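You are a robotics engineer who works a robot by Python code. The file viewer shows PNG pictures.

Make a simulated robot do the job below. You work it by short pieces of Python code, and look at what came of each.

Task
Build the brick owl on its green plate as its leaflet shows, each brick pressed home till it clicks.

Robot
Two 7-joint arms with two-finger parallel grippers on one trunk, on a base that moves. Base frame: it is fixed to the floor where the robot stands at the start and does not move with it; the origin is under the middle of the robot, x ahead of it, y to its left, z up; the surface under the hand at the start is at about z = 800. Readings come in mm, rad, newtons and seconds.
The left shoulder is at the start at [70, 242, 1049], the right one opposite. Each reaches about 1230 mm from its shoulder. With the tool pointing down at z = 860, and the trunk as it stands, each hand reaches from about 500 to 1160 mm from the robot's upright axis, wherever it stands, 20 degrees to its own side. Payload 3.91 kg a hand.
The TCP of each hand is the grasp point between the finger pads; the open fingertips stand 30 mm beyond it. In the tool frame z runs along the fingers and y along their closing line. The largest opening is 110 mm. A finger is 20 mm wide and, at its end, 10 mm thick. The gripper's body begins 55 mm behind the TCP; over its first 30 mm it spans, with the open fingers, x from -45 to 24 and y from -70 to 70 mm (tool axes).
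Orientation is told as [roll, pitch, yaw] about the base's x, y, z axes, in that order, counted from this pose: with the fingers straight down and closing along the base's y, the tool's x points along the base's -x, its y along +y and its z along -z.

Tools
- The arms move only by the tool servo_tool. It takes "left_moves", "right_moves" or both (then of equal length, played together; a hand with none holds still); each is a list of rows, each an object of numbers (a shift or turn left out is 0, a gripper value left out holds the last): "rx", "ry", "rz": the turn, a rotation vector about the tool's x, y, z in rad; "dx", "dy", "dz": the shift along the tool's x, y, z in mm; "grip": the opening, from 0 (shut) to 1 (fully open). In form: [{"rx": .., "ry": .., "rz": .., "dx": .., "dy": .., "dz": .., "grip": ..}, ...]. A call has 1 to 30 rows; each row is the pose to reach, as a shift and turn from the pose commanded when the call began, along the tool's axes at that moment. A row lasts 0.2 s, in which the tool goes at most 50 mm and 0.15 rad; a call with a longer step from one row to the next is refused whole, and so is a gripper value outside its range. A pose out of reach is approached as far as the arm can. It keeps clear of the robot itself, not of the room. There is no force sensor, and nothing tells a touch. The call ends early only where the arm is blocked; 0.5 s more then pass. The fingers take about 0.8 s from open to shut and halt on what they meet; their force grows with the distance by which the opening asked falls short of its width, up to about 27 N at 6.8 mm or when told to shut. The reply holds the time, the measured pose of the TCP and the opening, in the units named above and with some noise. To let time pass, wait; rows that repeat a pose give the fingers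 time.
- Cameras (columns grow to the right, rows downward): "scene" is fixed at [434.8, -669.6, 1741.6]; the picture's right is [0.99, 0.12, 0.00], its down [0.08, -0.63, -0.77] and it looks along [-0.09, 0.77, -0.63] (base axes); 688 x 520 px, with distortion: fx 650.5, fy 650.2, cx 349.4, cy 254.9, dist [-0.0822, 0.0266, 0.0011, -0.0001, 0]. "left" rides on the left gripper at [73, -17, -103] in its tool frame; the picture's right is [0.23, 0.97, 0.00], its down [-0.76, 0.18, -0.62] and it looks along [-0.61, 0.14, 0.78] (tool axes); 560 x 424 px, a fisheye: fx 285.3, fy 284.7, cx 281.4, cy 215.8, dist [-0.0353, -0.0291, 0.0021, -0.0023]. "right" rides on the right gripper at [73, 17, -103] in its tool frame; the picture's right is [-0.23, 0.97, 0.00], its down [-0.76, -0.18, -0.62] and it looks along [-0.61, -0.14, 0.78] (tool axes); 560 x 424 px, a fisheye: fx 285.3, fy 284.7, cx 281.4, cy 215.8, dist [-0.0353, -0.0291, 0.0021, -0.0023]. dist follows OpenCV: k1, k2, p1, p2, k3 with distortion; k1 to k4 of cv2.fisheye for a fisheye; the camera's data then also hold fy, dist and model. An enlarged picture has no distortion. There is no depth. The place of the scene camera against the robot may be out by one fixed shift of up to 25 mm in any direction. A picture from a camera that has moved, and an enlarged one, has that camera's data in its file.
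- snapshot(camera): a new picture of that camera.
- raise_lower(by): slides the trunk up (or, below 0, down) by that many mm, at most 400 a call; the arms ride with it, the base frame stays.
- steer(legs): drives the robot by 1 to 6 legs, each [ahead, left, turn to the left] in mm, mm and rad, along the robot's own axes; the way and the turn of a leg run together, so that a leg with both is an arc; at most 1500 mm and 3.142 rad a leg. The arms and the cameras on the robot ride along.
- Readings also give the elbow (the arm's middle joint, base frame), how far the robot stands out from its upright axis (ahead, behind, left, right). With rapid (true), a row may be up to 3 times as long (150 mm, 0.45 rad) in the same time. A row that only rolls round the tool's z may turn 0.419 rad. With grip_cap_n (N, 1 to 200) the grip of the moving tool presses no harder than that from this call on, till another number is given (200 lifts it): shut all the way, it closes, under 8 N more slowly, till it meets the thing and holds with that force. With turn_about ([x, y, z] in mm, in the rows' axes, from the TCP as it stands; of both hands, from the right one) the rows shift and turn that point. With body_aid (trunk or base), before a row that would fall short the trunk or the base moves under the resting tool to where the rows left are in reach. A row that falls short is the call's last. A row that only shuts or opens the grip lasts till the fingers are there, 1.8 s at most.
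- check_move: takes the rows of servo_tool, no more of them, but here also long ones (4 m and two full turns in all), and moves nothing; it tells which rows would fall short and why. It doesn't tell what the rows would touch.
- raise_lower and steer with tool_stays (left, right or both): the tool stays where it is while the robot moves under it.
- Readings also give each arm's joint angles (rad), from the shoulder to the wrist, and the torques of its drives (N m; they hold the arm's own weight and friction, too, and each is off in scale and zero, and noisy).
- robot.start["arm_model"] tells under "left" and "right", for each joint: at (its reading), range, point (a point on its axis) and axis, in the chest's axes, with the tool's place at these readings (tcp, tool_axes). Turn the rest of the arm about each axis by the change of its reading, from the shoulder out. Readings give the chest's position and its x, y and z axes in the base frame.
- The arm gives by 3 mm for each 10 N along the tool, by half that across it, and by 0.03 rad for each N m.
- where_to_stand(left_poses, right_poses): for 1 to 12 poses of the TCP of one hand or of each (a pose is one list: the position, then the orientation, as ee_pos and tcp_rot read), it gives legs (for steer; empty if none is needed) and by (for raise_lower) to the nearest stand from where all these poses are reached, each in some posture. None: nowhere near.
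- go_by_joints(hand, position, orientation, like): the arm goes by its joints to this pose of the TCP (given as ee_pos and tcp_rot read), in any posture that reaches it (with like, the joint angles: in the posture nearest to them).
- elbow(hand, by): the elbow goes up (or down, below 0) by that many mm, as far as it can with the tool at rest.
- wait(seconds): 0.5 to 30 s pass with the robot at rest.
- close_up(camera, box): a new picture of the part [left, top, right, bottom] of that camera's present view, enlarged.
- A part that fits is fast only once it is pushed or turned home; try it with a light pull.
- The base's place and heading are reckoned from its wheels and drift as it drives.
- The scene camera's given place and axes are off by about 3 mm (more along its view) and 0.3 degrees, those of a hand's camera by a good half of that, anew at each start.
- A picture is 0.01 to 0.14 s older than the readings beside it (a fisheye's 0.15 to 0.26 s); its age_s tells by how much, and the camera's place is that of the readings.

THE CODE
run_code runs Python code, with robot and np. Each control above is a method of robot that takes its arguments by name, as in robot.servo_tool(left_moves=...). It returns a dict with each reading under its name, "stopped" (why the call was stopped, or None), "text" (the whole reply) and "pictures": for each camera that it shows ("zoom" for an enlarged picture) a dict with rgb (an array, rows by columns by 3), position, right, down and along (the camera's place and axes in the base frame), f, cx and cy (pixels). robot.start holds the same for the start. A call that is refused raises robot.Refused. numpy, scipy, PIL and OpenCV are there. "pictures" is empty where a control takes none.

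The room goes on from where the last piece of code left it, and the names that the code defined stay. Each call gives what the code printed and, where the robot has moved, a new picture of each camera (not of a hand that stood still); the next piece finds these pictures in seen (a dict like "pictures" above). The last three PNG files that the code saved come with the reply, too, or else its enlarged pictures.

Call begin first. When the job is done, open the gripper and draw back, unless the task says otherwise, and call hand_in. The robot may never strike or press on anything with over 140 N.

Request:
begin()

```text
The code runs in /workdir/runs/start0.
time: 0.0
left_ee_pos: [458.0, 608.0, 1057.3]
left_tcp_rot: [-0.002, 0.0, -0.001]
left_grip_width: 110.1
left_joint angles: [-1.026, 1.436, 1.529, 2.149, 1.791, -2.019, 0.496]
left_joint torques: [14.97, 18.85, 15.89, -1.15, -0.05, -0.32, -0.06]
left_elbow: [39.7, 783.8, 1027.2]
right_ee_pos: [637.8, 68.5, 1066.6]
right_tcp_rot: [-0.003, 0.001, 0.0]
right_grip_width: 110.0
right_joint angles: [1.606, 0.361, -1.194, 1.887, -1.419, 1.925, -1.583]
right_joint torques: [54.52, 4.61, 22.56, -7.98, -0.54, 0.15, 0.11]
right_elbow: [588.9, -400.4, 1080.0]
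trunk travel left (down, up): [-494.0, 446.0]
robot x, y, heading: [-3.0, -1.7, -0.002]
stands out: [701.0, 270.0, 867.0, 481.0]
chest position: [7.6, 5.4, 1048.1]
chest axes: [[1.0, 0.0, -0.0072], [0.0, 1.0, -0.0042], [0.0072, 0.0042, 1.0]]
at 0 s; pictures: scene, right, left
```

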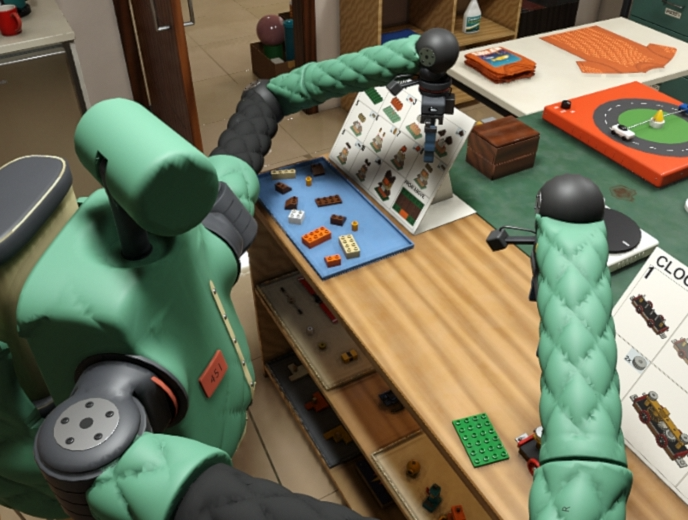

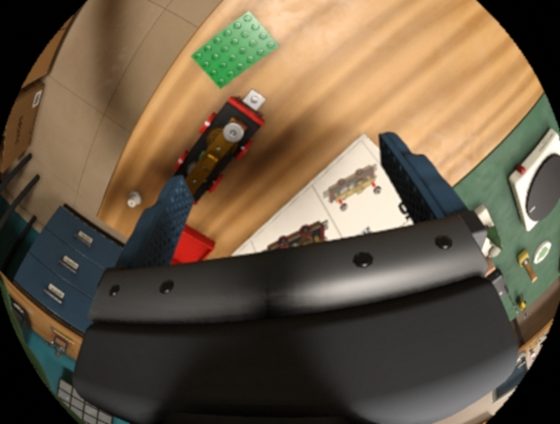

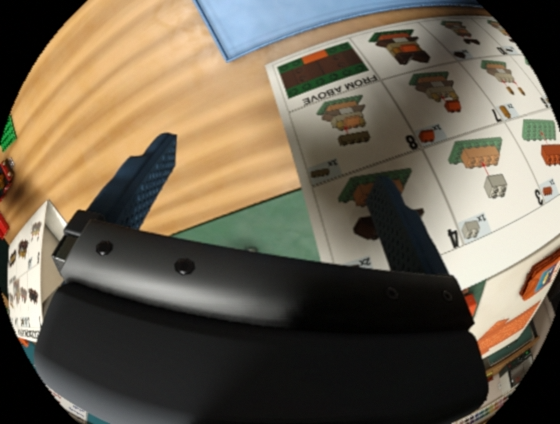

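```python
print(robot.start.keys())
print(robot.start['text'] if 'text' in robot.start else '')
print(robot.start['arm_model'])
for k,v in robot.start['pictures'].items():
    print(k,{a:b for a,b in v.items() if a!='rgb'})
r=robot.close_up(camera='scene',box=[320,70,480,240])
print({a:b for a,b in r['pictures']['zoom'].items() if a!='rgb'}, r['pictures']['zoom']['rgb'].shape)
r=robot.close_up(camera='scene',box=[250,145,420,285])
r=robot.close_up(camera='scene',box=[430,390,560,490])
```

```text
dict_keys(['stopped', 'text', 'time', 'left_ee_pos', 'left_tcp_rot', 'left_grip_width', 'left_joint angles', 'left_joint torques', 'left_elbow', 'right_ee_pos', 'right_tcp_rot', 'right_grip_width', 'right_joint angles', 'right_joint torques', 'right_elbow', 'trunk travel left (down, up)', 'robot x, y, heading', 'stands out', 'chest position', 'chest axes', 'pictures', 'arm_model'])
time: 0.0
left_ee_pos: [458.0, 608.0, 1057.3]
left_tcp_rot: [-0.002, 0.0, -0.001]
left_grip_width: 110.1
left_joint angles: [-1.026, 1.436, 1.529, 2.149, 1.791, -2.019, 0.496]
left_joint torques: [14.97, 18.85, 15.89, -1.15, -0.05, -0.32, -0.06]
left_elbow: [39.7, 783.8, 1027.2]
right_ee_pos: [637.8, 68.5, 1066.6]
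right_tcp_rot: [-0.003, 0.001, 0.0]
right_grip_width: 110.0
right_joint angles: [1.606, 0.361, -1.194, 1.887, -1.419, 1.925, -1.583]
right_joint torques: [54.52, 4.61, 22.56, -7.98, -0.54, 0.15, 0.11]
right_elbow: [588.9, -400.4, 1080.0]
trunk travel left (down, up): [-494.0, 446.0]
robot x, y, heading: [-3.0, -1.7, -0.002]
stands out: [701.0, 270.0, 867.0, 481.0]
chest position: [7.6, 5.4, 1048.1]
chest axes: [[1.0, 0.0, -0.0072], [0.0, 1.0, -0.0042], [0.0072, 0.0042, 1.0]]
{'left': {'at': [-1.02695, 1.43641, 1.52873, 2.1492, 1.79141, -2.01882, 0.49515], 'range': [[-1.15192, 2.96706], [-0.40143, 2.56563], [-2.56563, 2.56563], [0.03491, 2.51327], [-2.86234, 2.86234], [-2.00713, 2.00713], [-3.00197, 3.00197]], 'point': [[62.5, 151.5, 1.8], [62.5, 238.1, 2.2], [44.0, 398.9, -8.5], [32.9, 779.1, -15.6], [172.7, 743.6, 62.6], [439.9, 597.1, 212.1], [440.6, 597.5, 157.1]], 'axis': [[0.0, -1.0, -0.0042], [0.5236, 0.0036, -0.852], [0.1141, -0.9913, 0.066], [0.4875, -0.002, -0.8731], [-0.7872, 0.4315, -0.4405], [-0.4752, -0.8798, -0.0128], [-0.0133, -0.0073, 0.9999]], 'slides': [False, False, False, False, False, False, False], 'tcp': [442.4, 598.5, 22.1], 'tool_axes': [[-0.9999, 0.0002, -0.0133], [0.0001, 1.0, 0.0073], [0.0133, 0.0073, -0.9999]]}, 'right': {'at': [1.60483, 0.36076, -1.1945, 1.8867, -1.41895, 1.92492, -1.58336], 'range': [[-1.15192, 2.96706], [-0.40143, 2.56563], [-2.56563, 2.56563], [0.03491, 2.51327], [-2.86234, 2.86234], [-2.00713, 2.00713], [-3.00197, 3.00197]], 'point': [[62.5, -160.3, 0.5], [62.5, -246.9, 0.2], [214.2, -304.2, 6.2], [579.7, -405.6, 34.5], [617.4, -258.6, 96.7], [619.7, 58.9, 216.8], [620.5, 59.3, 161.8]], 'axis': [[0.0, -1.0, -0.0042], [0.0412, 0.0042, -0.9991], [0.9349, -0.3531, 0.0371], [-0.1679, -0.3476, 0.9225], [0.0069, 0.9353, 0.3537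], [-0.9998, 0.0124, -0.0132], [0.0133, 0.0072, -0.9999]], 'slides': [False, False, False, False, False, False, False], 'tcp': [622.3, 60.3, 26.8], 'tool_axes': [[-0.9999, -0.0001, -0.0133], [-0.0002, 1.0, 0.0072], [0.0133, 0.0072, -0.9999]]}}
scene {'position': array([ 434.8, -669.6, 1741.6]), 'right': array([0.9929, 0.1188, 0.    ]), 'down': array([ 0.0752, -0.6279, -0.7746]), 'along': array([-0.0921,  0.7692, -0.6324]), 'f': 650.5, 'cx': 349.4, 'cy': 254.9, 'fy': 650.2, 'dist': array([-0.0822,  0.0266,  0.0011, -0.0001,  0.    ]), 'model': 'radial', 'age_s': 0.024}
right {'position': array([ 566.2,   85.8, 1167.3]), 'right': array([ 0.2259,  0.9742, -0.0019]), 'down': array([ 0.7623, -0.1756,  0.6229]), 'along': array([ 0.6065, -0.1422, -0.7823]), 'f': 285.3, 'cx': 281.4, 'cy': 215.8, 'fy': 284.7, 'dist': array([-0.0353, -0.0291,  0.0021, -0.0023]), 'model': 'fisheye', 'age_s': 0.221}
left {'position': array([ 385.5,  589.5, 1162.9]), 'right': array([-0.2278,  0.9737, -0.0025]), 'down': array([0.7616, 0.1799, 0.6226]), 'along': array([ 0.6067,  0.1399, -0.7825]), 'f': 285.3, 'cx': 281.4, 'cy': 215.8, 'fy': 284.7, 'dist': array([-0.0353, -0.0291,  0.0021, -0.0023]), 'model': 'fisheye', 'age_s': 0.163}
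{'position': array([ 434.8, -669.6, 1741.6]), 'right': array([0.9929, 0.1188, 0.    ]), 'down': array([ 0.0752, -0.6279, -0.7746]), 'along': array([-0.0921,  0.7692, -0.6324]), 'f': 1950.3, 'cx': 190.4, 'cy': 560.5, 'age_s': 0.024} (516, 688, 3)
at 0 s; pictures: 002_zoom.png, 003_zoom.png, 004_zoom.png
```

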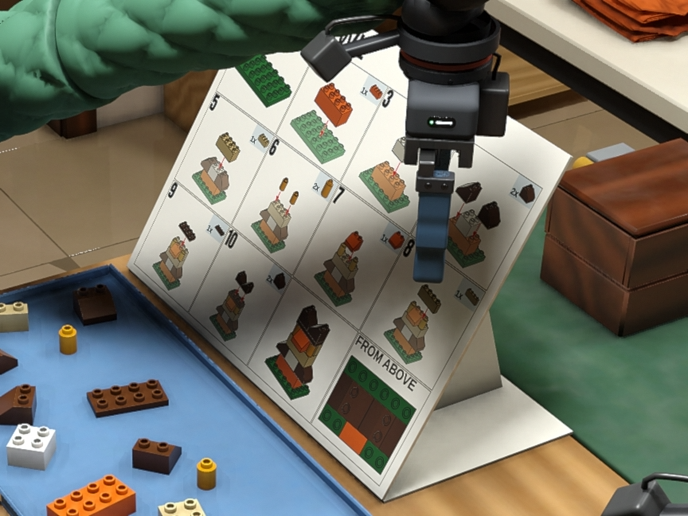

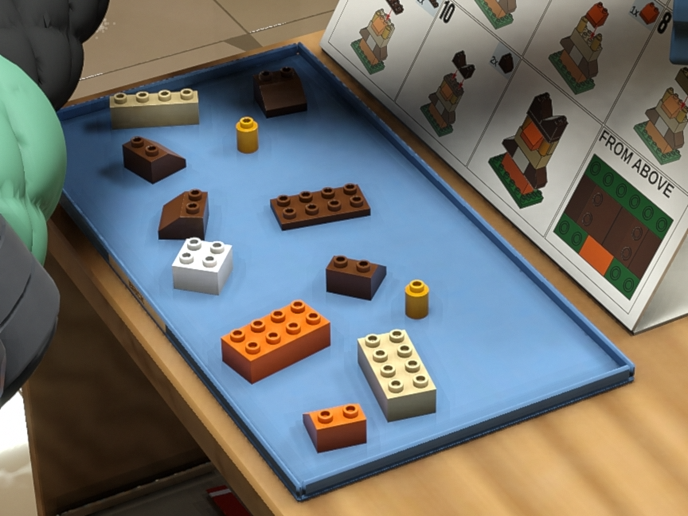

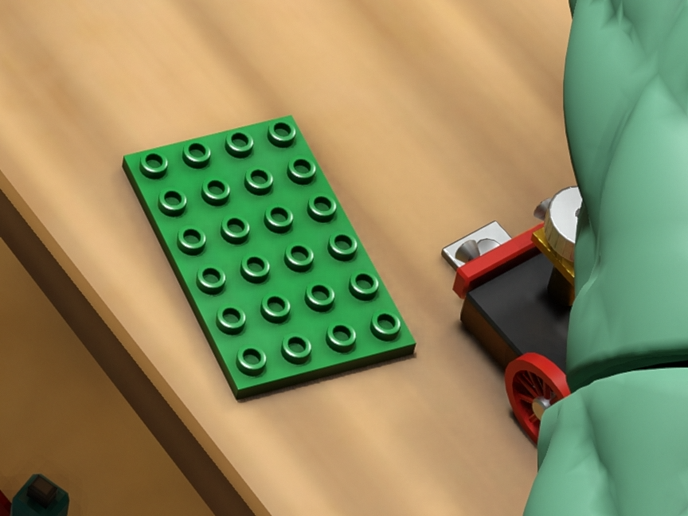

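```python
import cv2, math
from PIL import Image
from scipy.spatial.transform import Rotation as Rot
np.set_printoptions(precision=2,suppress=True,linewidth=160)
def ray(p,uv):
    uv=np.array(uv,float).reshape(-1,2)
    K=np.array([[p['f'],0,p['cx']],[0,p.get('fy',p['f']),p['cy']],[0,0,1.]])
    m=p.get('model')
    if m=='fisheye':
        n=cv2.fisheye.undistortPoints(uv.reshape(-1,1,2),K,np.array(p['dist'],float)).reshape(-1,2)
    elif m=='radial':
        n=cv2.undistortPoints(uv.reshape(-1,1,2),K,np.array(p['dist'],float)).reshape(-1,2)
    else:
        n=(uv-[p['cx'],p['cy']])/p['f']
    d=n[:,:1]*np.array(p['right'])+n[:,1:]*np.array(p['down'])+np.array(p['along'])
    return d/np.linalg.norm(d,axis=1,keepdims=True)
def onz(p,uv,z):
    d=ray(p,uv); o=np.array(p['position'])
    t=(z-o[2])/d[:,2]
    return o+d*t[:,None]
def proj(p,P):
    P=np.array(P,float).reshape(-1,3)-p['position']
    c=np.stack([P@p['right'],P@p['down'],P@p['along']],1)
    K=np.array([[p['f'],0,p['cx']],[0,p.get('fy',p['f']),p['cy']],[0,0,1.]])
    m=p.get('model')
    if m=='fisheye':
        return cv2.fisheye.projectPoints(c.reshape(-1,1,3),np.zeros(3),np.zeros(3),K,np.array(p['dist'],float))[0].reshape(-1,2)
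    if m=='radial':
        return cv2.projectPoints(c.reshape(-1,1,3),np.zeros(3),np.zeros(3),K,np.array(p['dist'],float))[0].reshape(-1,2)
    return c[:,:2]/c[:,2:]*p['f']+[p['cx'],p['cy']]
S0=robot.start['pictures']['scene']
print('tray',onz(S0,[[322,158],[413,246],[323,278],[258,178]],805))
print('leaflet bottom',onz(S0,[[329,160],[414,235],[476,211]],800))
print('plate',onz(S0,[[453,420],[485,412],[509,457],[475,467]],805))
print('table edge',onz(S0,[[257,215],[320,290],[480,515]],800))
print('plate from right',onz(robot.start['pictures']['right'],[[190,56],[249,11],[279,45],[221,88]],805))
L0=robot.start['pictures']['left']
print(onz(L0,[[225,62],[266,66]],802))
```

```text
tray [[171.5  885.72 805.  ]
 [440.87 519.54 805.  ]
 [250.68 383.59 805.  ]
 [ 17.26 763.45 805.  ]]
leaflet bottom [[191.18 885.56 800.  ]
 [441.45 568.39 800.  ]
 [591.91 686.25 800.  ]]
plate [[532.18  38.53 805.  ]
 [588.59  62.11 805.  ]
 [625.23 -26.64 805.  ]
 [568.27 -51.93 805.  ]]
table edge [[  51.47  603.99  800.  ]
 [ 249.16  349.79  800.  ]
 [ 574.84 -133.99  800.  ]]
plate from right [[567.93 -34.41 805.  ]
 [532.06  53.15 805.  ]
 [587.33  77.2  805.  ]
 [624.48  -8.2  805.  ]]
[[442.8  529.87 802.  ]
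 [439.12 581.56 802.  ]]
at 0 s; pictures: none, as the robot has not moved
```

```python
R0=np.diag([-1.,1,-1])
def Rof(rpy): return Rot.from_euler('xyz',rpy).as_matrix()@R0
def rpyof(R): return Rot.from_matrix(R@R0.T).as_euler('xyz')
ST=dict(robot.start)
def upd(r):
    global ST
    for k,v in r.items():
        if k not in('pictures',): ST[k]=v
    return r
def pose(h): return np.array(ST[h+'_ee_pos'],float),Rof(ST[h+'_tcp_rot'])
def rows_to(h,pos,R,step=35.,astep=0.12,grip=None,frm=None,nmin=1):
    p0,Rc=frm if frm is not None else pose(h)
    d=Rc.T@(np.array(pos,float)-p0); w=Rot.from_matrix(Rc.T@R).as_rotvec()
    n=max(nmin,int(np.ceil(max(np.linalg.norm(d)/step,np.linalg.norm(w)/astep))))
    rows=[]
    for i in range(1,n+1):
        s=i/n
        row=dict(dx=float(d[0]*s),dy=float(d[1]*s),dz=float(d[2]*s),rx=float(w[0]*s),ry=float(w[1]*s),rz=float(w[2]*s))
        if grip is not None: row['grip']=float(grip)
        rows.append(row)
    return rows
def chk(h,pos,R):
    r=robot.check_move(**{h+'_moves':rows_to(h,pos,R,step=48,astep=0.145)[:30]})
    print(r['text']); return r
def yawR(yaw,pitch=0.,roll=0.):
    return Rot.from_euler('z',yaw).as_matrix()@Rot.from_euler('y',pitch).as_matrix()@Rot.from_euler('x',roll).as_matrix()@R0
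r=robot.snapshot(camera='left'); print(r.keys(), r['text'])
chk('left',[230,610,1120],yawR(0.55,-0.5))
chk('left',[300,560,1100],yawR(0.55,0))
print(robot.where_to_stand(left_poses=[[578,12,850,0,0,0.4],[578,12,1000,0,0,0.4],[150,780,850,0,0,0.6],[300,470,850,0,0,0.6]])['text'])
```

```text
dict_keys(['stopped', 'text', 'taken', 'pictures']) taken
every row is in reach
left hand would fall short: row 1, 2, 3, 4 (row 1: joint 1, 6 at its end (1 is at the shoulder); short by 11.0 mm and 0.035 rad; another posture of the arm reaches the last pose; with body_aid the robot looks for a place from which the rows are in reach)
legs: [[0.0, -75.0, 0.0]]
by: 100.0
at 0 s; pictures: scene
```

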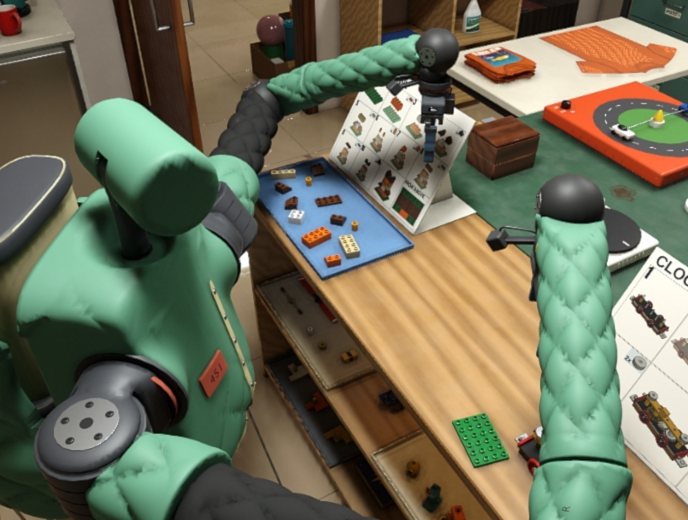

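```python
def servo(h,rows,**kw):
    r=robot.servo_tool(**{h+'_moves':rows},**kw); upd(r)
    if r['stopped']: print('STOPPED',r['stopped'])
    return r
def goto(h,pos,R,step=35.,astep=0.12,grip=None,check=True,verbose=True,**kw):
    rows=rows_to(h,pos,R,step,astep,grip)
    if len(rows)>30: raise ValueError('too long')
    if check:
        c=robot.check_move(**{h+'_moves':rows})
        if 'every row' not in c['text']:
            print(c['text']); raise RuntimeError('not in reach')
    r=servo(h,rows,**kw)
    p,Rm=pose(h)
    if verbose: print(h,'at',p,np.round(rpyof(Rm),3).tolist(),'err',p-pos,'w',ST[h+'_grip_width'])
    return r
r=upd(robot.raise_lower(by=200)); print(r['text'])
chk('left',[230,610,1250],yawR(0.55,-0.5))
```

```text
time: 2.9
left_ee_pos: [458.7, 608.6, 1257.9]
left_tcp_rot: [-0.002, 0.0, -0.001]
left_grip_width: 110.1
left_joint angles: [-0.995, 1.435, 1.499, 2.15, 1.791, -2.025, 0.497]
left_joint torques: [15.76, 19.0, 16.22, -0.83, 0.04, -0.4, -0.04]
left_elbow: [44.0, 784.3, 1226.3]
right_ee_pos: [638.9, 70.0, 1264.0]
right_tcp_rot: [-0.003, 0.001, 0.0]
right_grip_width: 110.0
right_joint angles: [1.602, 0.361, -1.192, 1.888, -1.419, 1.929, -1.581]
right_joint torques: [56.29, 4.59, 23.94, -6.01, -0.12, 0.12, -0.04]
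right_elbow: [588.2, -398.6, 1277.2]
trunk travel left (down, up): [-694.0, 246.0]
robot x, y, heading: [-3.0, -1.7, -0.002]
stands out: [702.0, 270.0, 869.0, 479.0]
chest position: [8.8, 4.1, 1249.3]
chest axes: [[1.0, 0.0, -0.0075], [0.0, 1.0, -0.0044], [0.0075, 0.0044, 1.0]]
left hand would fall short: row 6 (row 6: joint 4, 6 at its end (1 is at the shoulder); short by 39.0 mm and 0.122 rad; the last pose is in reach with the trunk moved by -50.0 mm; with body_aid the robot looks for a place from which the rows are in reach)
at 3 s; pictures: scene, right, left
```

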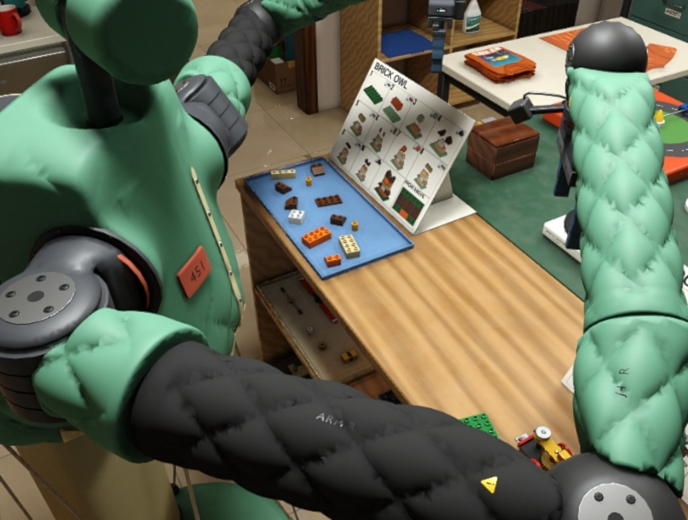

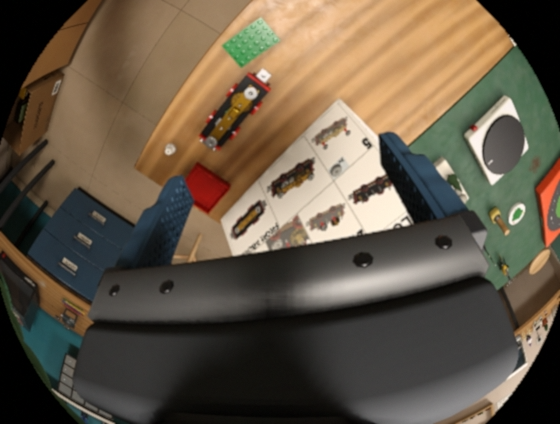

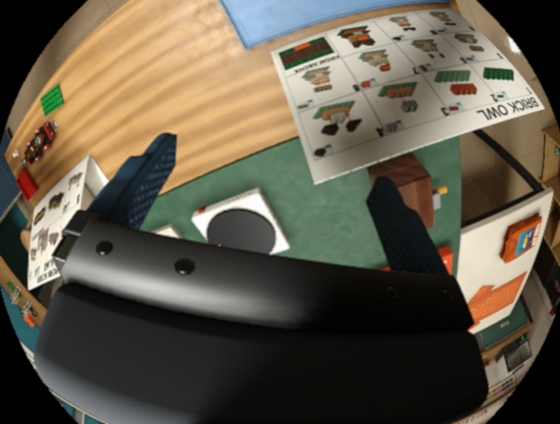

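```python
r=goto('left',[300,640,1200],yawR(0.55,-0.3))
r=goto('left',[250,650,1090],yawR(0.55,-0.5))
print(r['text'])
```

```text
left at [ 296.3  637.5 1202.6] [0.001, -0.301, 0.547] err [-3.7 -2.5  2.6] w 110.1
left hand would fall short: row 3, 4 (row 3: joint 4 at its end (1 is at the shoulder); short by 31.0 mm and 0.052 rad; the last pose is in reach with the trunk moved by -150.0 mm; with body_aid the robot looks for a place from which the rows are in reach)
Traceback (most recent call last):
  File "code5", line 3, in <module>
    r=goto('left',[250,650,1090],yawR(0.55,-0.5))
  File "code4", line 12, in goto
    print(c['text']); raise RuntimeError('not in reach')
                      ^^^^^^^^^^^^^^^^^^^^^^^^^^^^^^^^^^
RuntimeError: not in reach
at 5 s; pictures: scene, left
```

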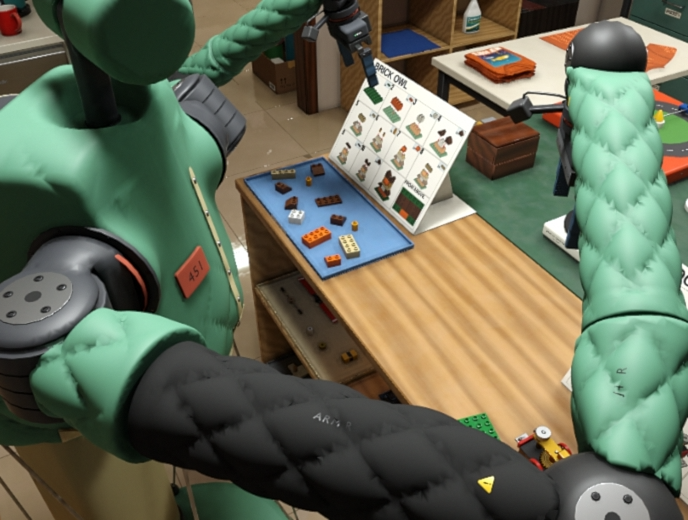

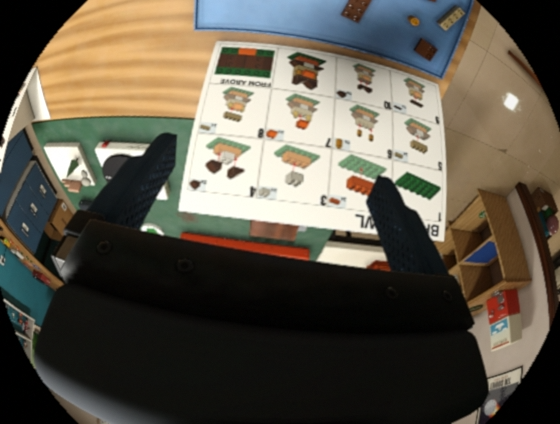

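```python
def zoom(cam,box,name=None,rot=False):
    r=robot.close_up(camera=cam,box=[int(round(b)) for b in box]); p=r['pictures']['zoom']
    if name:
        im=p['rgb'][::-1,::-1] if rot else p['rgb']
        Image.fromarray(np.ascontiguousarray(im)).save(name)
    return p
r=goto('left',[290,690,1130],yawR(0.55,-0.35))
z=zoom('left',[160,10,480,260],'a.png',True)
```

```text
left at [ 290.6  688.3 1130.5] [0.001, -0.346, 0.554] err [ 0.6 -1.7  0.5] w 110.1
at 6 s; pictures: scene, left, a.png
```

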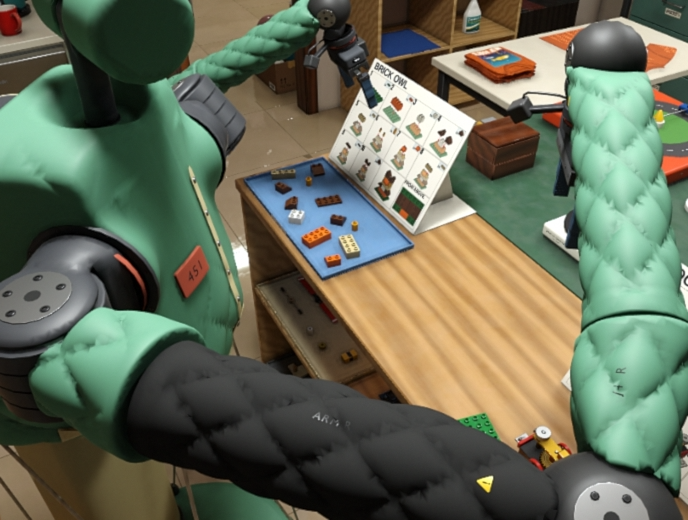

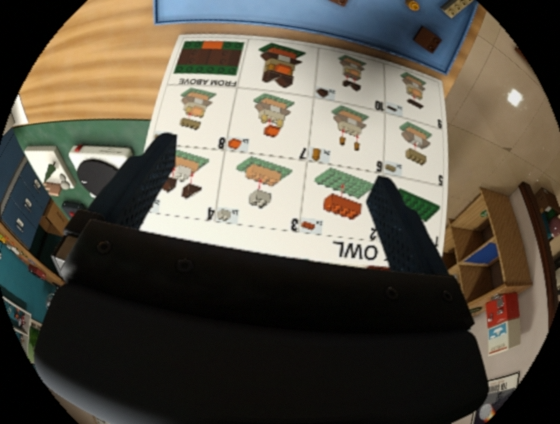

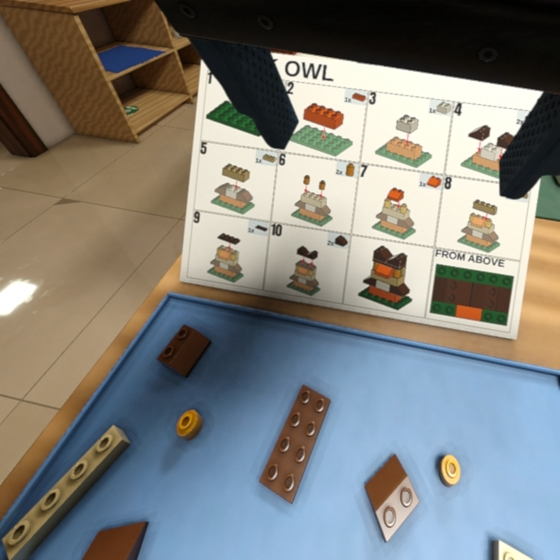

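```python
z=zoom('left',[300,160,380,238],'a.png',True)
z=zoom('left',[215,148,305,228],'b.png',True)
z=zoom('left',[380,112,445,180],'c.png',True)
```

```text
at 6 s; pictures: a.png, b.png, c.png
```

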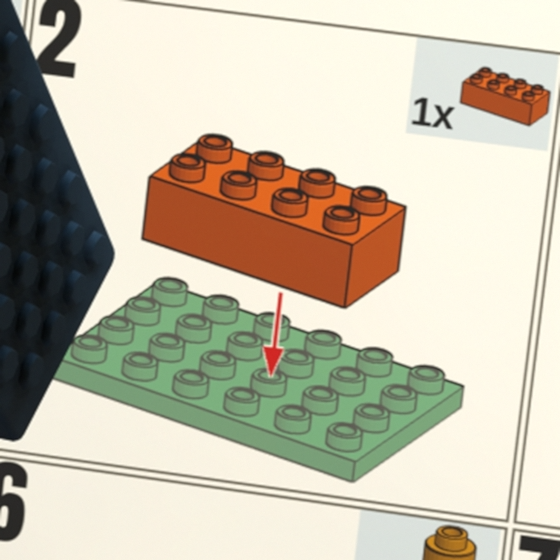

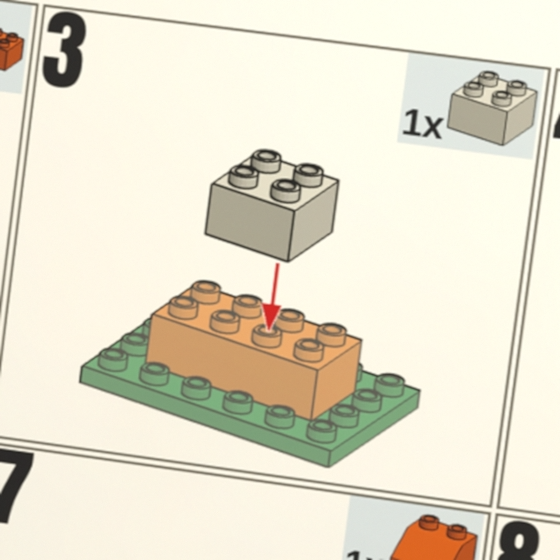

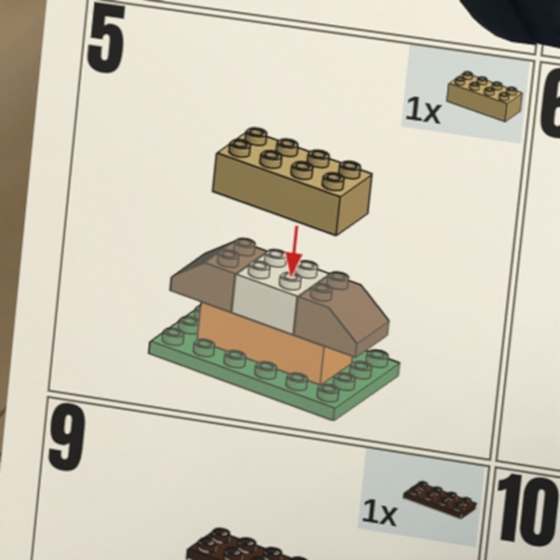

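```python
z=zoom('left',[310,98,385,168],'d.png',True)
z=zoom('left',[228,86,310,158],'e.png',True)
z=zoom('left',[160,80,235,148],'f.png',True)
```

```text
at 6 s; pictures: d.png, e.png, f.png
```

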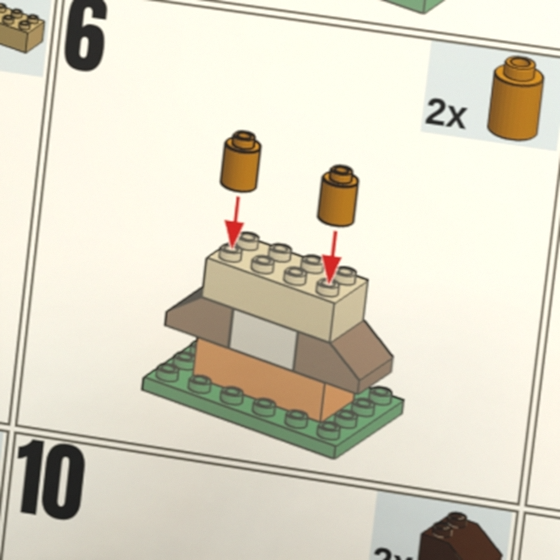

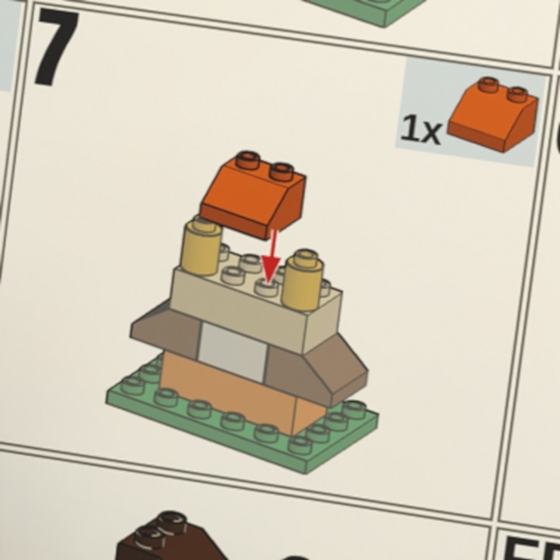

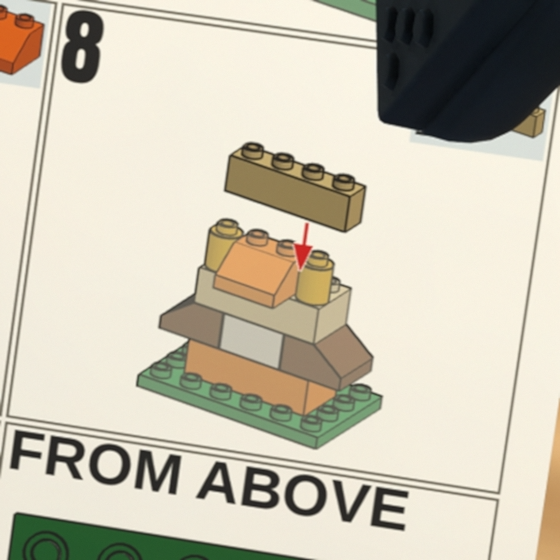

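```python
z=zoom('left',[382,62,440,120],'g.png',True)
z=zoom('left',[316,45,384,108],'h.png',True)
z=zoom('left',[250,36,312,95],'i.png',True)
```

```text
at 6 s; pictures: g.png, h.png, i.png
```

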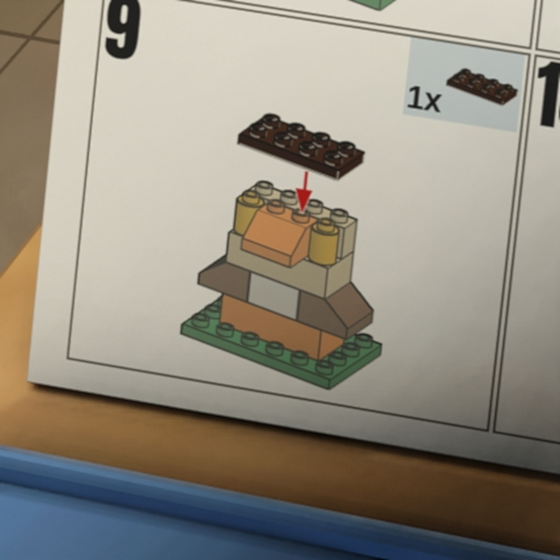

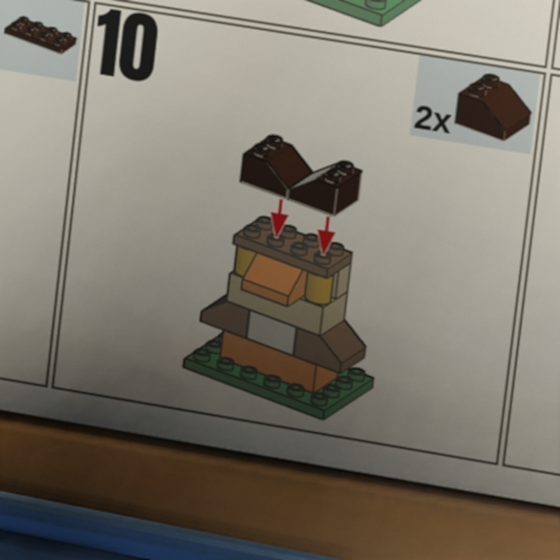

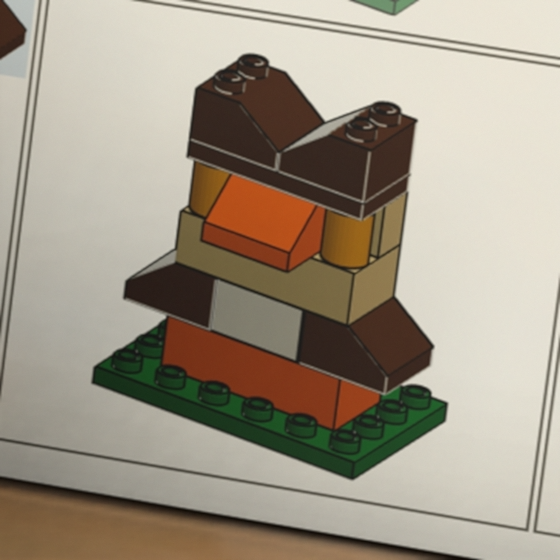

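```python
z=zoom('left',[170,28,255,92],'a.png',True)
r=goto('left',[290,660,1200],yawR(0.55,-0.35))
z=zoom('left',[180,125,270,200],'b.png',True)
z=zoom('scene',[355,55,480,175],'c.png')
```

```text
left at [ 288.5  661.3 1200.3] [-0.003, -0.355, 0.548] err [-1.5  1.3  0.3] w 110.1
at 7 s; pictures: scene, left, a.png, b.png, c.png
```

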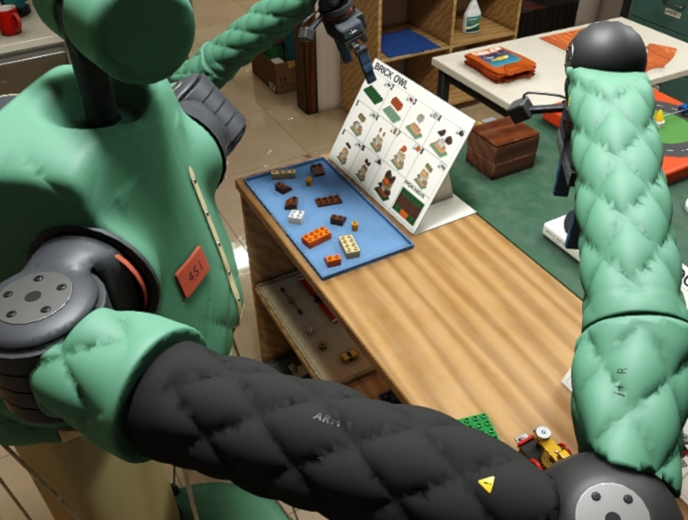

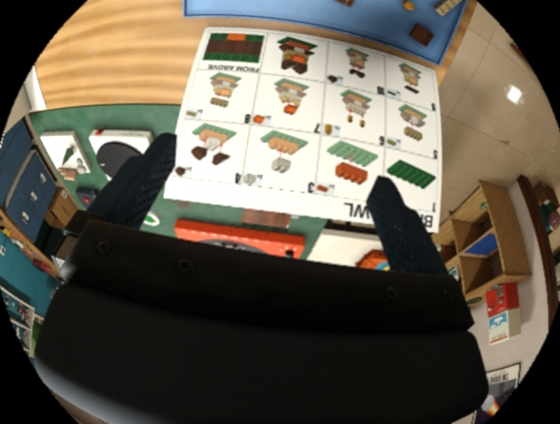

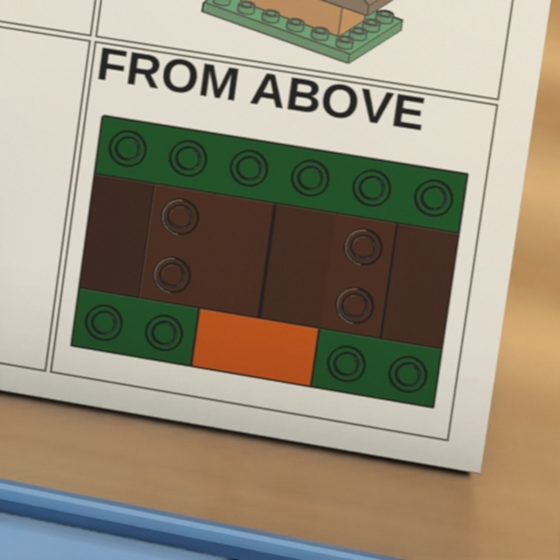

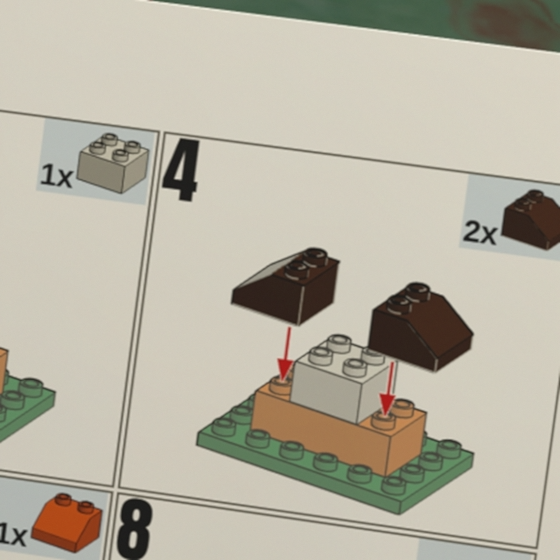

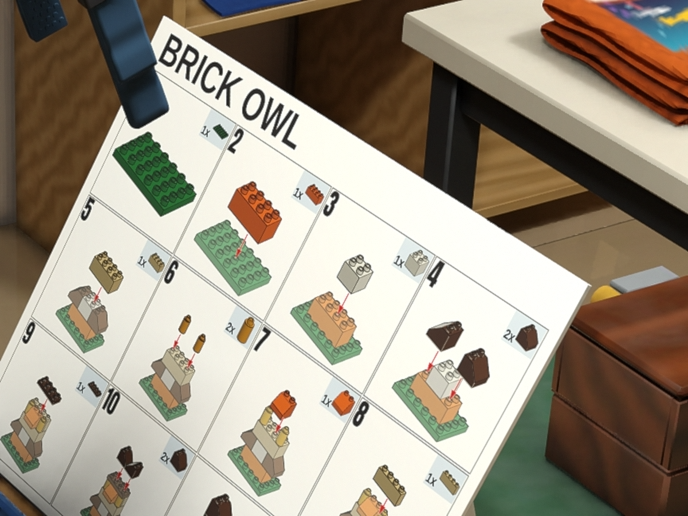

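```python
A=[]
for i in range(8):
    r=upd(robot.wait(seconds=0.5)); A.append(list(r['left_ee_pos'])+list(np.array(r['left_tcp_rot'])*1000)+[r['left_grip_width']]+list(r['left_joint torques']))
print(np.array(A))
print(r['left_tcp_rot'], r['left_joint angles'])
r=goto('left',[290,610,1060],yawR(0.6,0))
print(r['text'])
```

```text
[[ 289.3   662.2  1200.5    -2.   -352.    549.    110.1    -7.05   20.28   11.94    0.21   -0.18   -0.1    -0.09]
 [ 289.2   662.3  1200.4    -2.   -352.    549.    110.1    -7.21   20.9    11.66    0.15   -0.18   -0.15   -0.06]
 [ 289.2   662.3  1200.5    -2.   -352.    549.    110.1    -7.42   20.74   11.82   -0.07   -0.2    -0.1    -0.07]
 [ 289.2   662.3  1200.5    -2.   -352.    549.    110.1    -7.36   20.64   11.81   -0.08   -0.18   -0.13   -0.05]
 [ 289.2   662.3  1200.5    -2.   -352.    549.    110.1    -7.36   20.86   11.78    0.18   -0.23   -0.12   -0.07]
 [ 289.2   662.3  1200.5    -2.   -352.    549.    110.1    -7.44   20.58   11.71    0.13   -0.21   -0.11   -0.09]
 [ 289.2   662.3  1200.5    -2.   -352.    549.    110.1    -7.39   20.69   11.74    0.1    -0.16   -0.08   -0.06]
 [ 289.2   662.3  1200.5    -2.   -352.    549.    110.1    -7.46   20.81   11.83    0.02   -0.22   -0.12   -0.07]]
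[-0.002, -0.352, 0.549] [-0.89, 0.939, 1.583, 2.435, 1.477, -1.977, 0.696]
left at [ 291.6  610.3 1059.2] [0.003, -0.002, 0.599] err [ 1.6  0.3 -0.8] w 110.1
time: 13.6
left_ee_pos: [291.6, 610.3, 1059.2]
left_tcp_rot: [0.003, -0.002, 0.599]
left_grip_width: 110.1
left_joint angles: [-1.005, 0.92, 1.274, 2.456, 1.475, -1.927, 0.866]
left_joint torques: [-6.47, 17.08, 13.65, 3.01, -0.01, -0.3, -0.04]
left_elbow: [-175.8, 693.3, 1081.9]
right_ee_pos: [638.3, 69.0, 1264.9]
right_tcp_rot: [-0.003, 0.001, 0.0]
right_grip_width: 110.0
right_joint angles: [1.6, 0.36, -1.194, 1.885, -1.421, 1.927, -1.585]
right_joint torques: [54.96, 3.48, 23.01, -6.54, -0.39, 0.13, 0.01]
right_elbow: [588.9, -402.1, 1278.6]
left joints allow a turn about the tool's z of: [3.84, -2.094]
trunk travel left (down, up): [-694.0, 246.0]
robot x, y, heading: [-3.0, -1.7, -0.002]
stands out: [700.0, 270.0, 784.0, 480.0]
chest position: [6.7, 4.0, 1249.5]
chest axes: [[1.0, -0.0001, -0.0055], [0.0, 1.0, -0.0037], [0.0055, 0.0037, 1.0]]
at 14 s; pictures: scene, left
```

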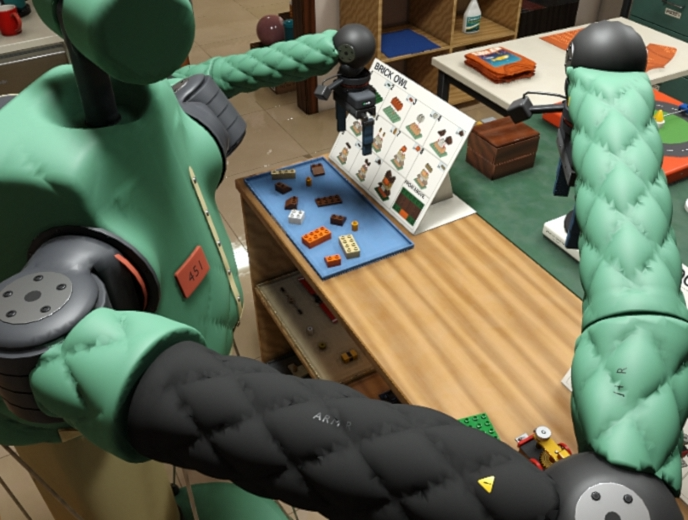

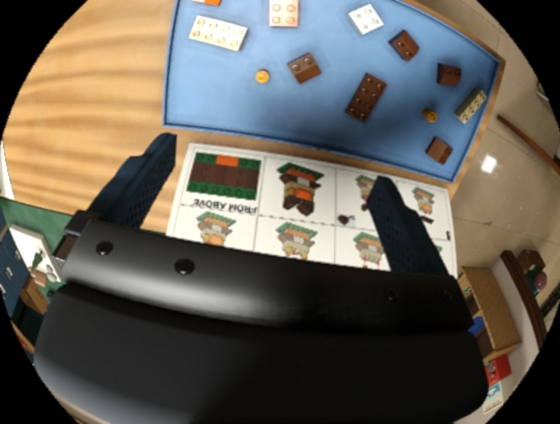

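```python
AM=robot.start['arm_model']
def fk(h,q,chest=None,full=False):
    m=AM[h]; R=np.eye(3); t=np.zeros(3); pts=[];axs=[]
    for i in range(7):
        a=np.array(m['axis'][i]); a=a/np.linalg.norm(a); p=np.array(m['point'][i])
        pts.append(R@p+t); axs.append(R@a)
        Ri=Rot.from_rotvec(a*(q[i]-m['at'][i])).as_matrix()
        t=R@(p-Ri@p)+t; R=R@Ri
    P=R@np.array(m['tcp'])+t; T=R@np.array(m['tool_axes']).T
    cp=np.array(ST['chest position']) if chest is None else np.array(chest); CA=np.array(ST['chest axes']).T
    if full: return CA@P+cp,CA@T,np.array(pts)@CA.T+cp,np.array(axs)@CA.T
    return CA@P+cp,CA@T
for h in('left','right'):
    P,T,pts,axs=fk(h,ST[h+'_joint angles'],full=True); print(P,rpyof(T),pose(h)[0]); print(pts)
zs=zoom('scene',[240,150,380,280],'a.png')
print({a:b for a,b in zs.items() if a!='rgb'})
zl=zoom('left',[180,0,330,100],'b.png',True)
zl=zoom('left',[335,0,500,170],'c.png',True)
```

```text
[ 285.02  606.23 1064.67] [ 0.   -0.01  0.6 ] [ 291.6  610.3 1059.2]
[[  69.21  155.5  1250.4 ]
 [  69.21  242.1  1250.48]
 [ -13.64  371.21 1197.72]
 [-177.42  693.99 1080.57]
 [ -22.47  689.48 1134.33]
 [ 283.42  604.82 1254.69]
 [ 283.86  605.22 1199.68]]
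[ 630.09   64.3  1270.29] [ 0. -0.  0.] [ 638.3   69.  1264.9]
[[  69.2  -156.3  1250.25]
 [  69.2  -242.91 1250.27]
 [ 221.   -300.08 1254.92]
 [ 586.86 -401.14 1279.83]
 [ 625.34 -253.99 1341.19]
 [ 629.17   63.87 1460.31]
 [ 629.49   63.99 1405.3 ]]
{'position': array([ 434.8, -669.6, 1741.6]), 'right': array([0.99, 0.12, 0.  ]), 'down': array([ 0.08, -0.63, -0.77]), 'along': array([-0.09,  0.77, -0.63]), 'f': 2569.3, 'cx': 500.4, 'cy': 416.6, 'age_s': 0.025}
at 14 s; pictures: a.png, b.png, c.png
```

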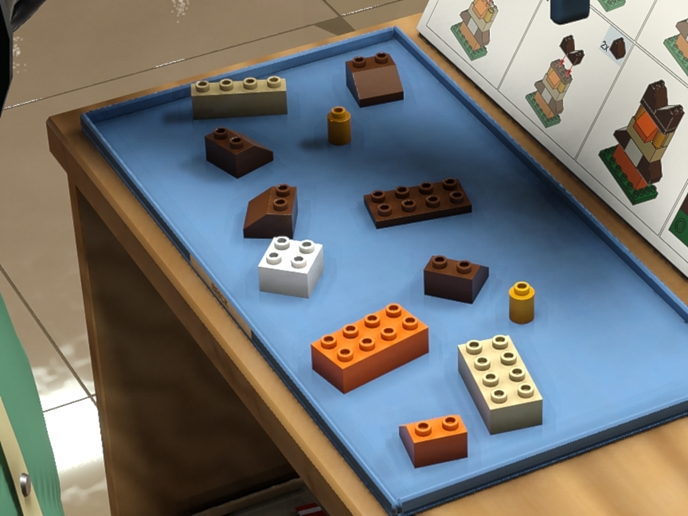

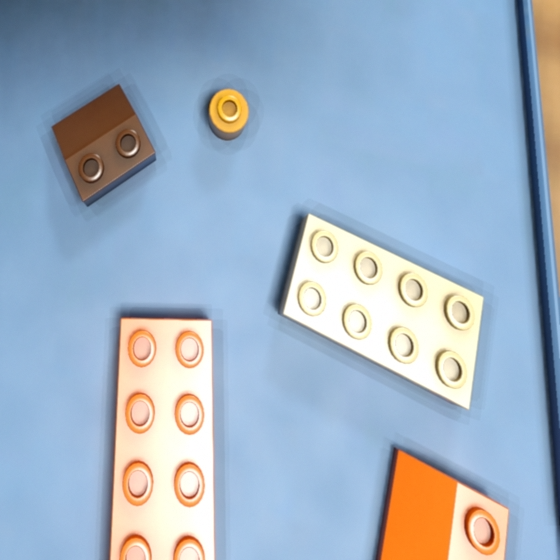

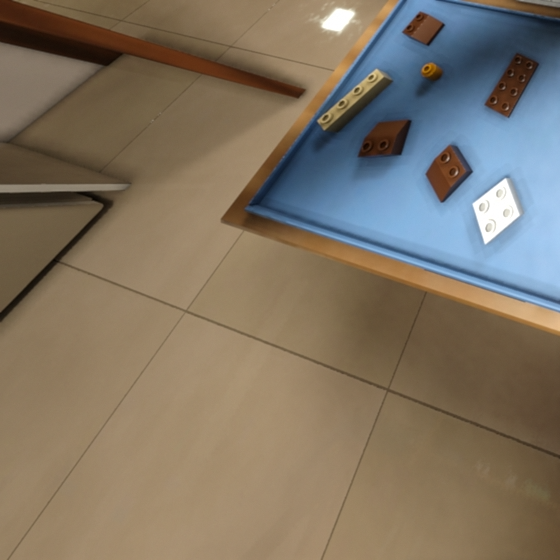

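```python
from scipy.spatial import ConvexHull
from scipy.optimize import least_squares
from scipy import ndimage as ndi
G=dict(P=16.0,H=19.2,gap=0.1,sr=4.8,si=3.0,sh=4.5,lip=5.5,ph=6.4,bh=6.4,rr=7.9,flat=16.0)
def hull_eq(V):
    e=ConvexHull(V).equations
    return np.unique(np.round(e,5),axis=0)
def cyl_eq(c,r,z0,z1,n=20):
    a=np.arange(n)*2*np.pi/n
    e=np.c_[np.cos(a),np.sin(a),np.zeros(n),-(r*0.985+np.cos(a)*c[0]+np.sin(a)*c[1])]
    return np.r_[e,[[0,0,1,-z1],[0,0,-1,z0]]]
KIND={'2x4':(4,2,'H'),'2x2':(2,2,'H'),'1x4':(4,1,'H'),'p2x4':(4,2,'ph'),'base':(6,4,'bh')}
def geom(kind,g=None):
    g=g or G; P=g['P']; segs=[];circ=[];solids=[];cyls=[]
    if kind in KIND:
        nx,ny,hk=KIND[kind]; h=g[hk]; a=nx*P/2-g['gap']; b=ny*P/2-g['gap']
        prof=[(-a,0),(a,0),(a,h),(-a,h)]
        studs=[((i-(nx-1)/2)*P,(j-(ny-1)/2)*P) for i in range(nx) for j in range(ny)]
    elif kind=='slope':
        h=g['H']; a=b=P-g['gap']
        prof=[(-a,0),(a,0),(a,g['lip']),(-P+g['flat'],h),(-a,h)]
        studs=[(-P/2,-P/2),(-P/2,P/2)]
    if kind=='round':
        h=g['H']; studs=[(0,0)]; r=g['rr']
        circ+=[((0,0),r,h,'body'),((0,0),r,0,'bot')]; cyls.append(((0,0),r,0,h))
    else:
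        n=len(prof)
        for i in range(n):
            p,q=prof[i],prof[(i+1)%n]
            for y in(-b,b): segs.append(((p[0],y,p[1]),(q[0],y,q[1])))
            segs.append(((p[0],-b,p[1]),(p[0],b,p[1])))
        solids.append(np.array([(p[0],y,p[1]) for p in prof for y in(-b,b)]))
    for s in studs:
        circ+=[(s,g['sr'],h+g['sh'],'so'),(s,g['si'],h+g['sh'],'si'),(s,g['sr'],h,'sb')]; cyls.append((s,g['sr'],h,h+g['sh']))
    return dict(segs=np.array(segs,float),circ=circ,solids=solids,cyls=cyls,h=h,studs=np.array(studs,float))
def samples(kind,camL,g=None):
    m=geom(kind,g); pts=[];tan=[];tag=[]
    for k,(p,q) in enumerate(m['segs']):
        key=(kind,k)
        if key not in NS: NS[key]=max(3,int(np.linalg.norm(q-p)/0.8))
        n=NS[key]; s=np.linspace(0.08,0.92,n)[:,None] if n<15 else np.linspace(0.04,0.96,n)[:,None]
        pts.append(p+s*(q-p)); tan.append(np.tile((q-p)/np.linalg.norm(q-p),(n,1))); tag+=['bot' if max(p[2],q[2])<0.01 else 'body']*n
    for c,r,z,t in m['circ']:
        n=60 if t in('body','bot') else 24; a=np.arange(n)*2*np.pi/n
        pts.append(np.c_[c[0]+r*np.cos(a),c[1]+r*np.sin(a),np.full(n,z)]); tan.append(np.c_[-np.sin(a),np.cos(a),np.zeros(n)]); tag+=[t]*n
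    for c,r,z0,z1 in m['cyls']:
        d=camL[:2]-np.array(c); D=np.linalg.norm(d); a0=np.arctan2(d[1],d[0]); da=np.arccos(min(1,r/max(D,1e-6)))
        n=20 if z0==0 else 4
        for a in(a0-da,a0+da):
            pts.append(np.c_[np.full(n,c[0]+r*np.cos(a)),np.full(n,c[1]+r*np.sin(a)),z0+(z1-z0)*np.linspace(0.15,0.85,n)]); tan.append(np.tile([0,0,1.],(n,1))); tag+=['body' if z0==0 else 'ss']*n
    return np.concatenate(pts),np.concatenate(tan),np.array(tag)
NS={}
def solids_of(kind,g=None):
    m=geom(kind,g)
    return [hull_eq(V) for V in m['solids']]+[cyl_eq(*c) for c in m['cyls']]
def occl(PW,cam,eqs,T,shrink=0.05):
    Ti=np.linalg.inv(T); p=PW@Ti[:3,:3].T+Ti[:3,3]; c=Ti[:3,:3]@cam+Ti[:3,3]; d=c-p
    hid=np.zeros(len(p),bool)
    for e in eqs:
        f=p@e[:,:3].T+e[:,3]+shrink; gd=d@e[:,:3].T
        with np.errstate(divide='ignore',invalid='ignore'): t=-f/gd
        t0=np.max(np.where(gd<0,t,0),1); t1=np.min(np.where(gd>0,t,1),1)
        hid|=(np.maximum(t0,0)<np.minimum(t1,1))
    return hid
def mkT(x,y,z,yaw,rx=0,ry=0):
    T=np.eye(4); T[:3,:3]=Rot.from_euler('xyz',[rx,ry,yaw]).as_matrix(); T[:3,3]=[x,y,z]; return T
def ap(T,P): return np.array(P,float)@T[:3,:3].T+T[:3,3]
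def Tdesc(T): 
    e=Rot.from_matrix(T[:3,:3]).as_euler('xyz'); return '[%.2f %.2f %.2f] yaw %.2f tilt %.2f %.2f deg'%(*T[:3,3],np.degrees(e[2]),np.degrees(e[0]),np.degrees(e[1]))
def vis_samples(kind,T,p,others=(),g=None):
    cam=np.array(p['position']); camL=ap(np.linalg.inv(T),cam)
    L,tn,tag=samples(kind,camL,g); W=ap(T,L)
    hid=occl(W,cam,solids_of(kind,g),T)
    for k,To in others:
        if isinstance(k,str): hid|=occl(W,cam,solids_of(k,g),To,0.05)
        else: hid|=occl(W,cam,k,To,0.0)
    uv=proj(p,W); h,w=p['rgb'].shape[:2]
    ok=~hid&(uv[:,0]>4)&(uv[:,0]<w-5)&(uv[:,1]>4)&(uv[:,1]<h-5)
    return L,tn,tag,ok
def overlay(p,objs,name=None,extra=(),scale=1,rot=False,gamma=1.0,col=(255,0,255)):
    im=(255*(p['rgb']/255.)**gamma).astype(np.uint8)
    im=cv2.resize(im,None,fx=scale,fy=scale,interpolation=cv2.INTER_CUBIC) if scale!=1 else im.copy()
    for i,(k,T) in enumerate(objs):
        L,tn,tag,ok=vis_samples(k,T,p,[o for j,o in enumerate(objs) if j!=i]+list(extra))
        if ok.sum()==0: continue
        for u in (proj(p,ap(T,L[ok]))+0.5)*scale-0.5:
            cv2.circle(im,(int(round(u[0]*16)),int(round(u[1]*16))),10,col,-1,cv2.LINE_AA,4)
    if rot: im=np.ascontiguousarray(im[::-1,::-1])
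    if name: Image.fromarray(im).save(name)
    return im
ZT=803.
def init(kind,a,b,flip=False):
    h=geom(kind)['h']+G['sh']; A,B=onz(zs,[a,b],ZT+h); c=(A+B)/2; d=B-A; yaw=np.arctan2(d[1],d[0])
    if kind=='slope':
        yaw+=np.pi/2 if flip else -np.pi/2; c=c+8*np.array([np.cos(yaw),np.sin(yaw),0])
    print(kind,np.linalg.norm(d))
    return [kind,mkT(c[0],c[1],ZT,yaw)]
BR={'t14':init('1x4',(204,84),(273,80)),'sA':init('slope',(359,60),(381,57)),'y1':init('round',(339,110),(339,110)),
'sB':init('slope',(220,133),(235,141),True),'sC':init('slope',(283,189),(280,202)),'pl':init('p2x4',(381.5,201.5),(454.5,189.5)),
'wh':init('2x2',(277,249.5),(302,253.5)),'sD':init('slope',(439,261),(464,265),True),'y2':init('round',(522,286),(522,286)),
'o24':init('2x4',(337,347.5),(401,315.5)),'t24':init('2x4',(487,343.5),(512.5,392.5)),'os':init('slope',(423,426),(449,422),True)}
for k,v in BR.items(): print(k,Tdesc(v[1]))
overlay(zs,list(BR.values()),'a.png',scale=2);
```

```text
1x4 46.103042954163286
slope 15.286164321380053
round 0.0
slope 14.167390998671076
slope 14.493414694069699
p2x4 48.19295489817558
2x2 16.102760549216576
slope 15.804065695585717
round 0.0
2x4 47.73140997062986
2x4 48.03824328868627
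slope 14.943755684507778
t14 [85.23 774.32 803.00] yaw 13.10 tilt 0.00 0.00 deg
sA [170.88 807.01 803.00] yaw -68.46 tilt 0.00 0.00 deg
y1 [157.86 748.02 803.00] yaw 0.00 tilt 0.00 0.00 deg
sB [95.97 713.89 803.00] yaw 54.81 tilt 0.00 0.00 deg
sC [130.60 644.93 803.00] yaw -176.87 tilt 0.00 0.00 deg
pl [221.02 674.12 803.00] yaw 23.14 tilt 0.00 0.00 deg
wh [154.60 586.33 803.00] yaw -8.28 tilt 0.00 0.00 deg
sD [255.67 594.12 803.00] yaw 81.61 tilt 0.00 0.00 deg
y2 [299.69 567.88 803.00] yaw 0.00 tilt 0.00 0.00 deg
o24 [215.73 512.60 803.00] yaw 47.25 tilt 0.00 0.00 deg
t24 [295.80 487.41 803.00] yaw -65.34 tilt 0.00 0.00 deg
os [263.66 439.89 803.00] yaw 110.51 tilt 0.00 0.00 deg
at 14 s; pictures: a.png
```

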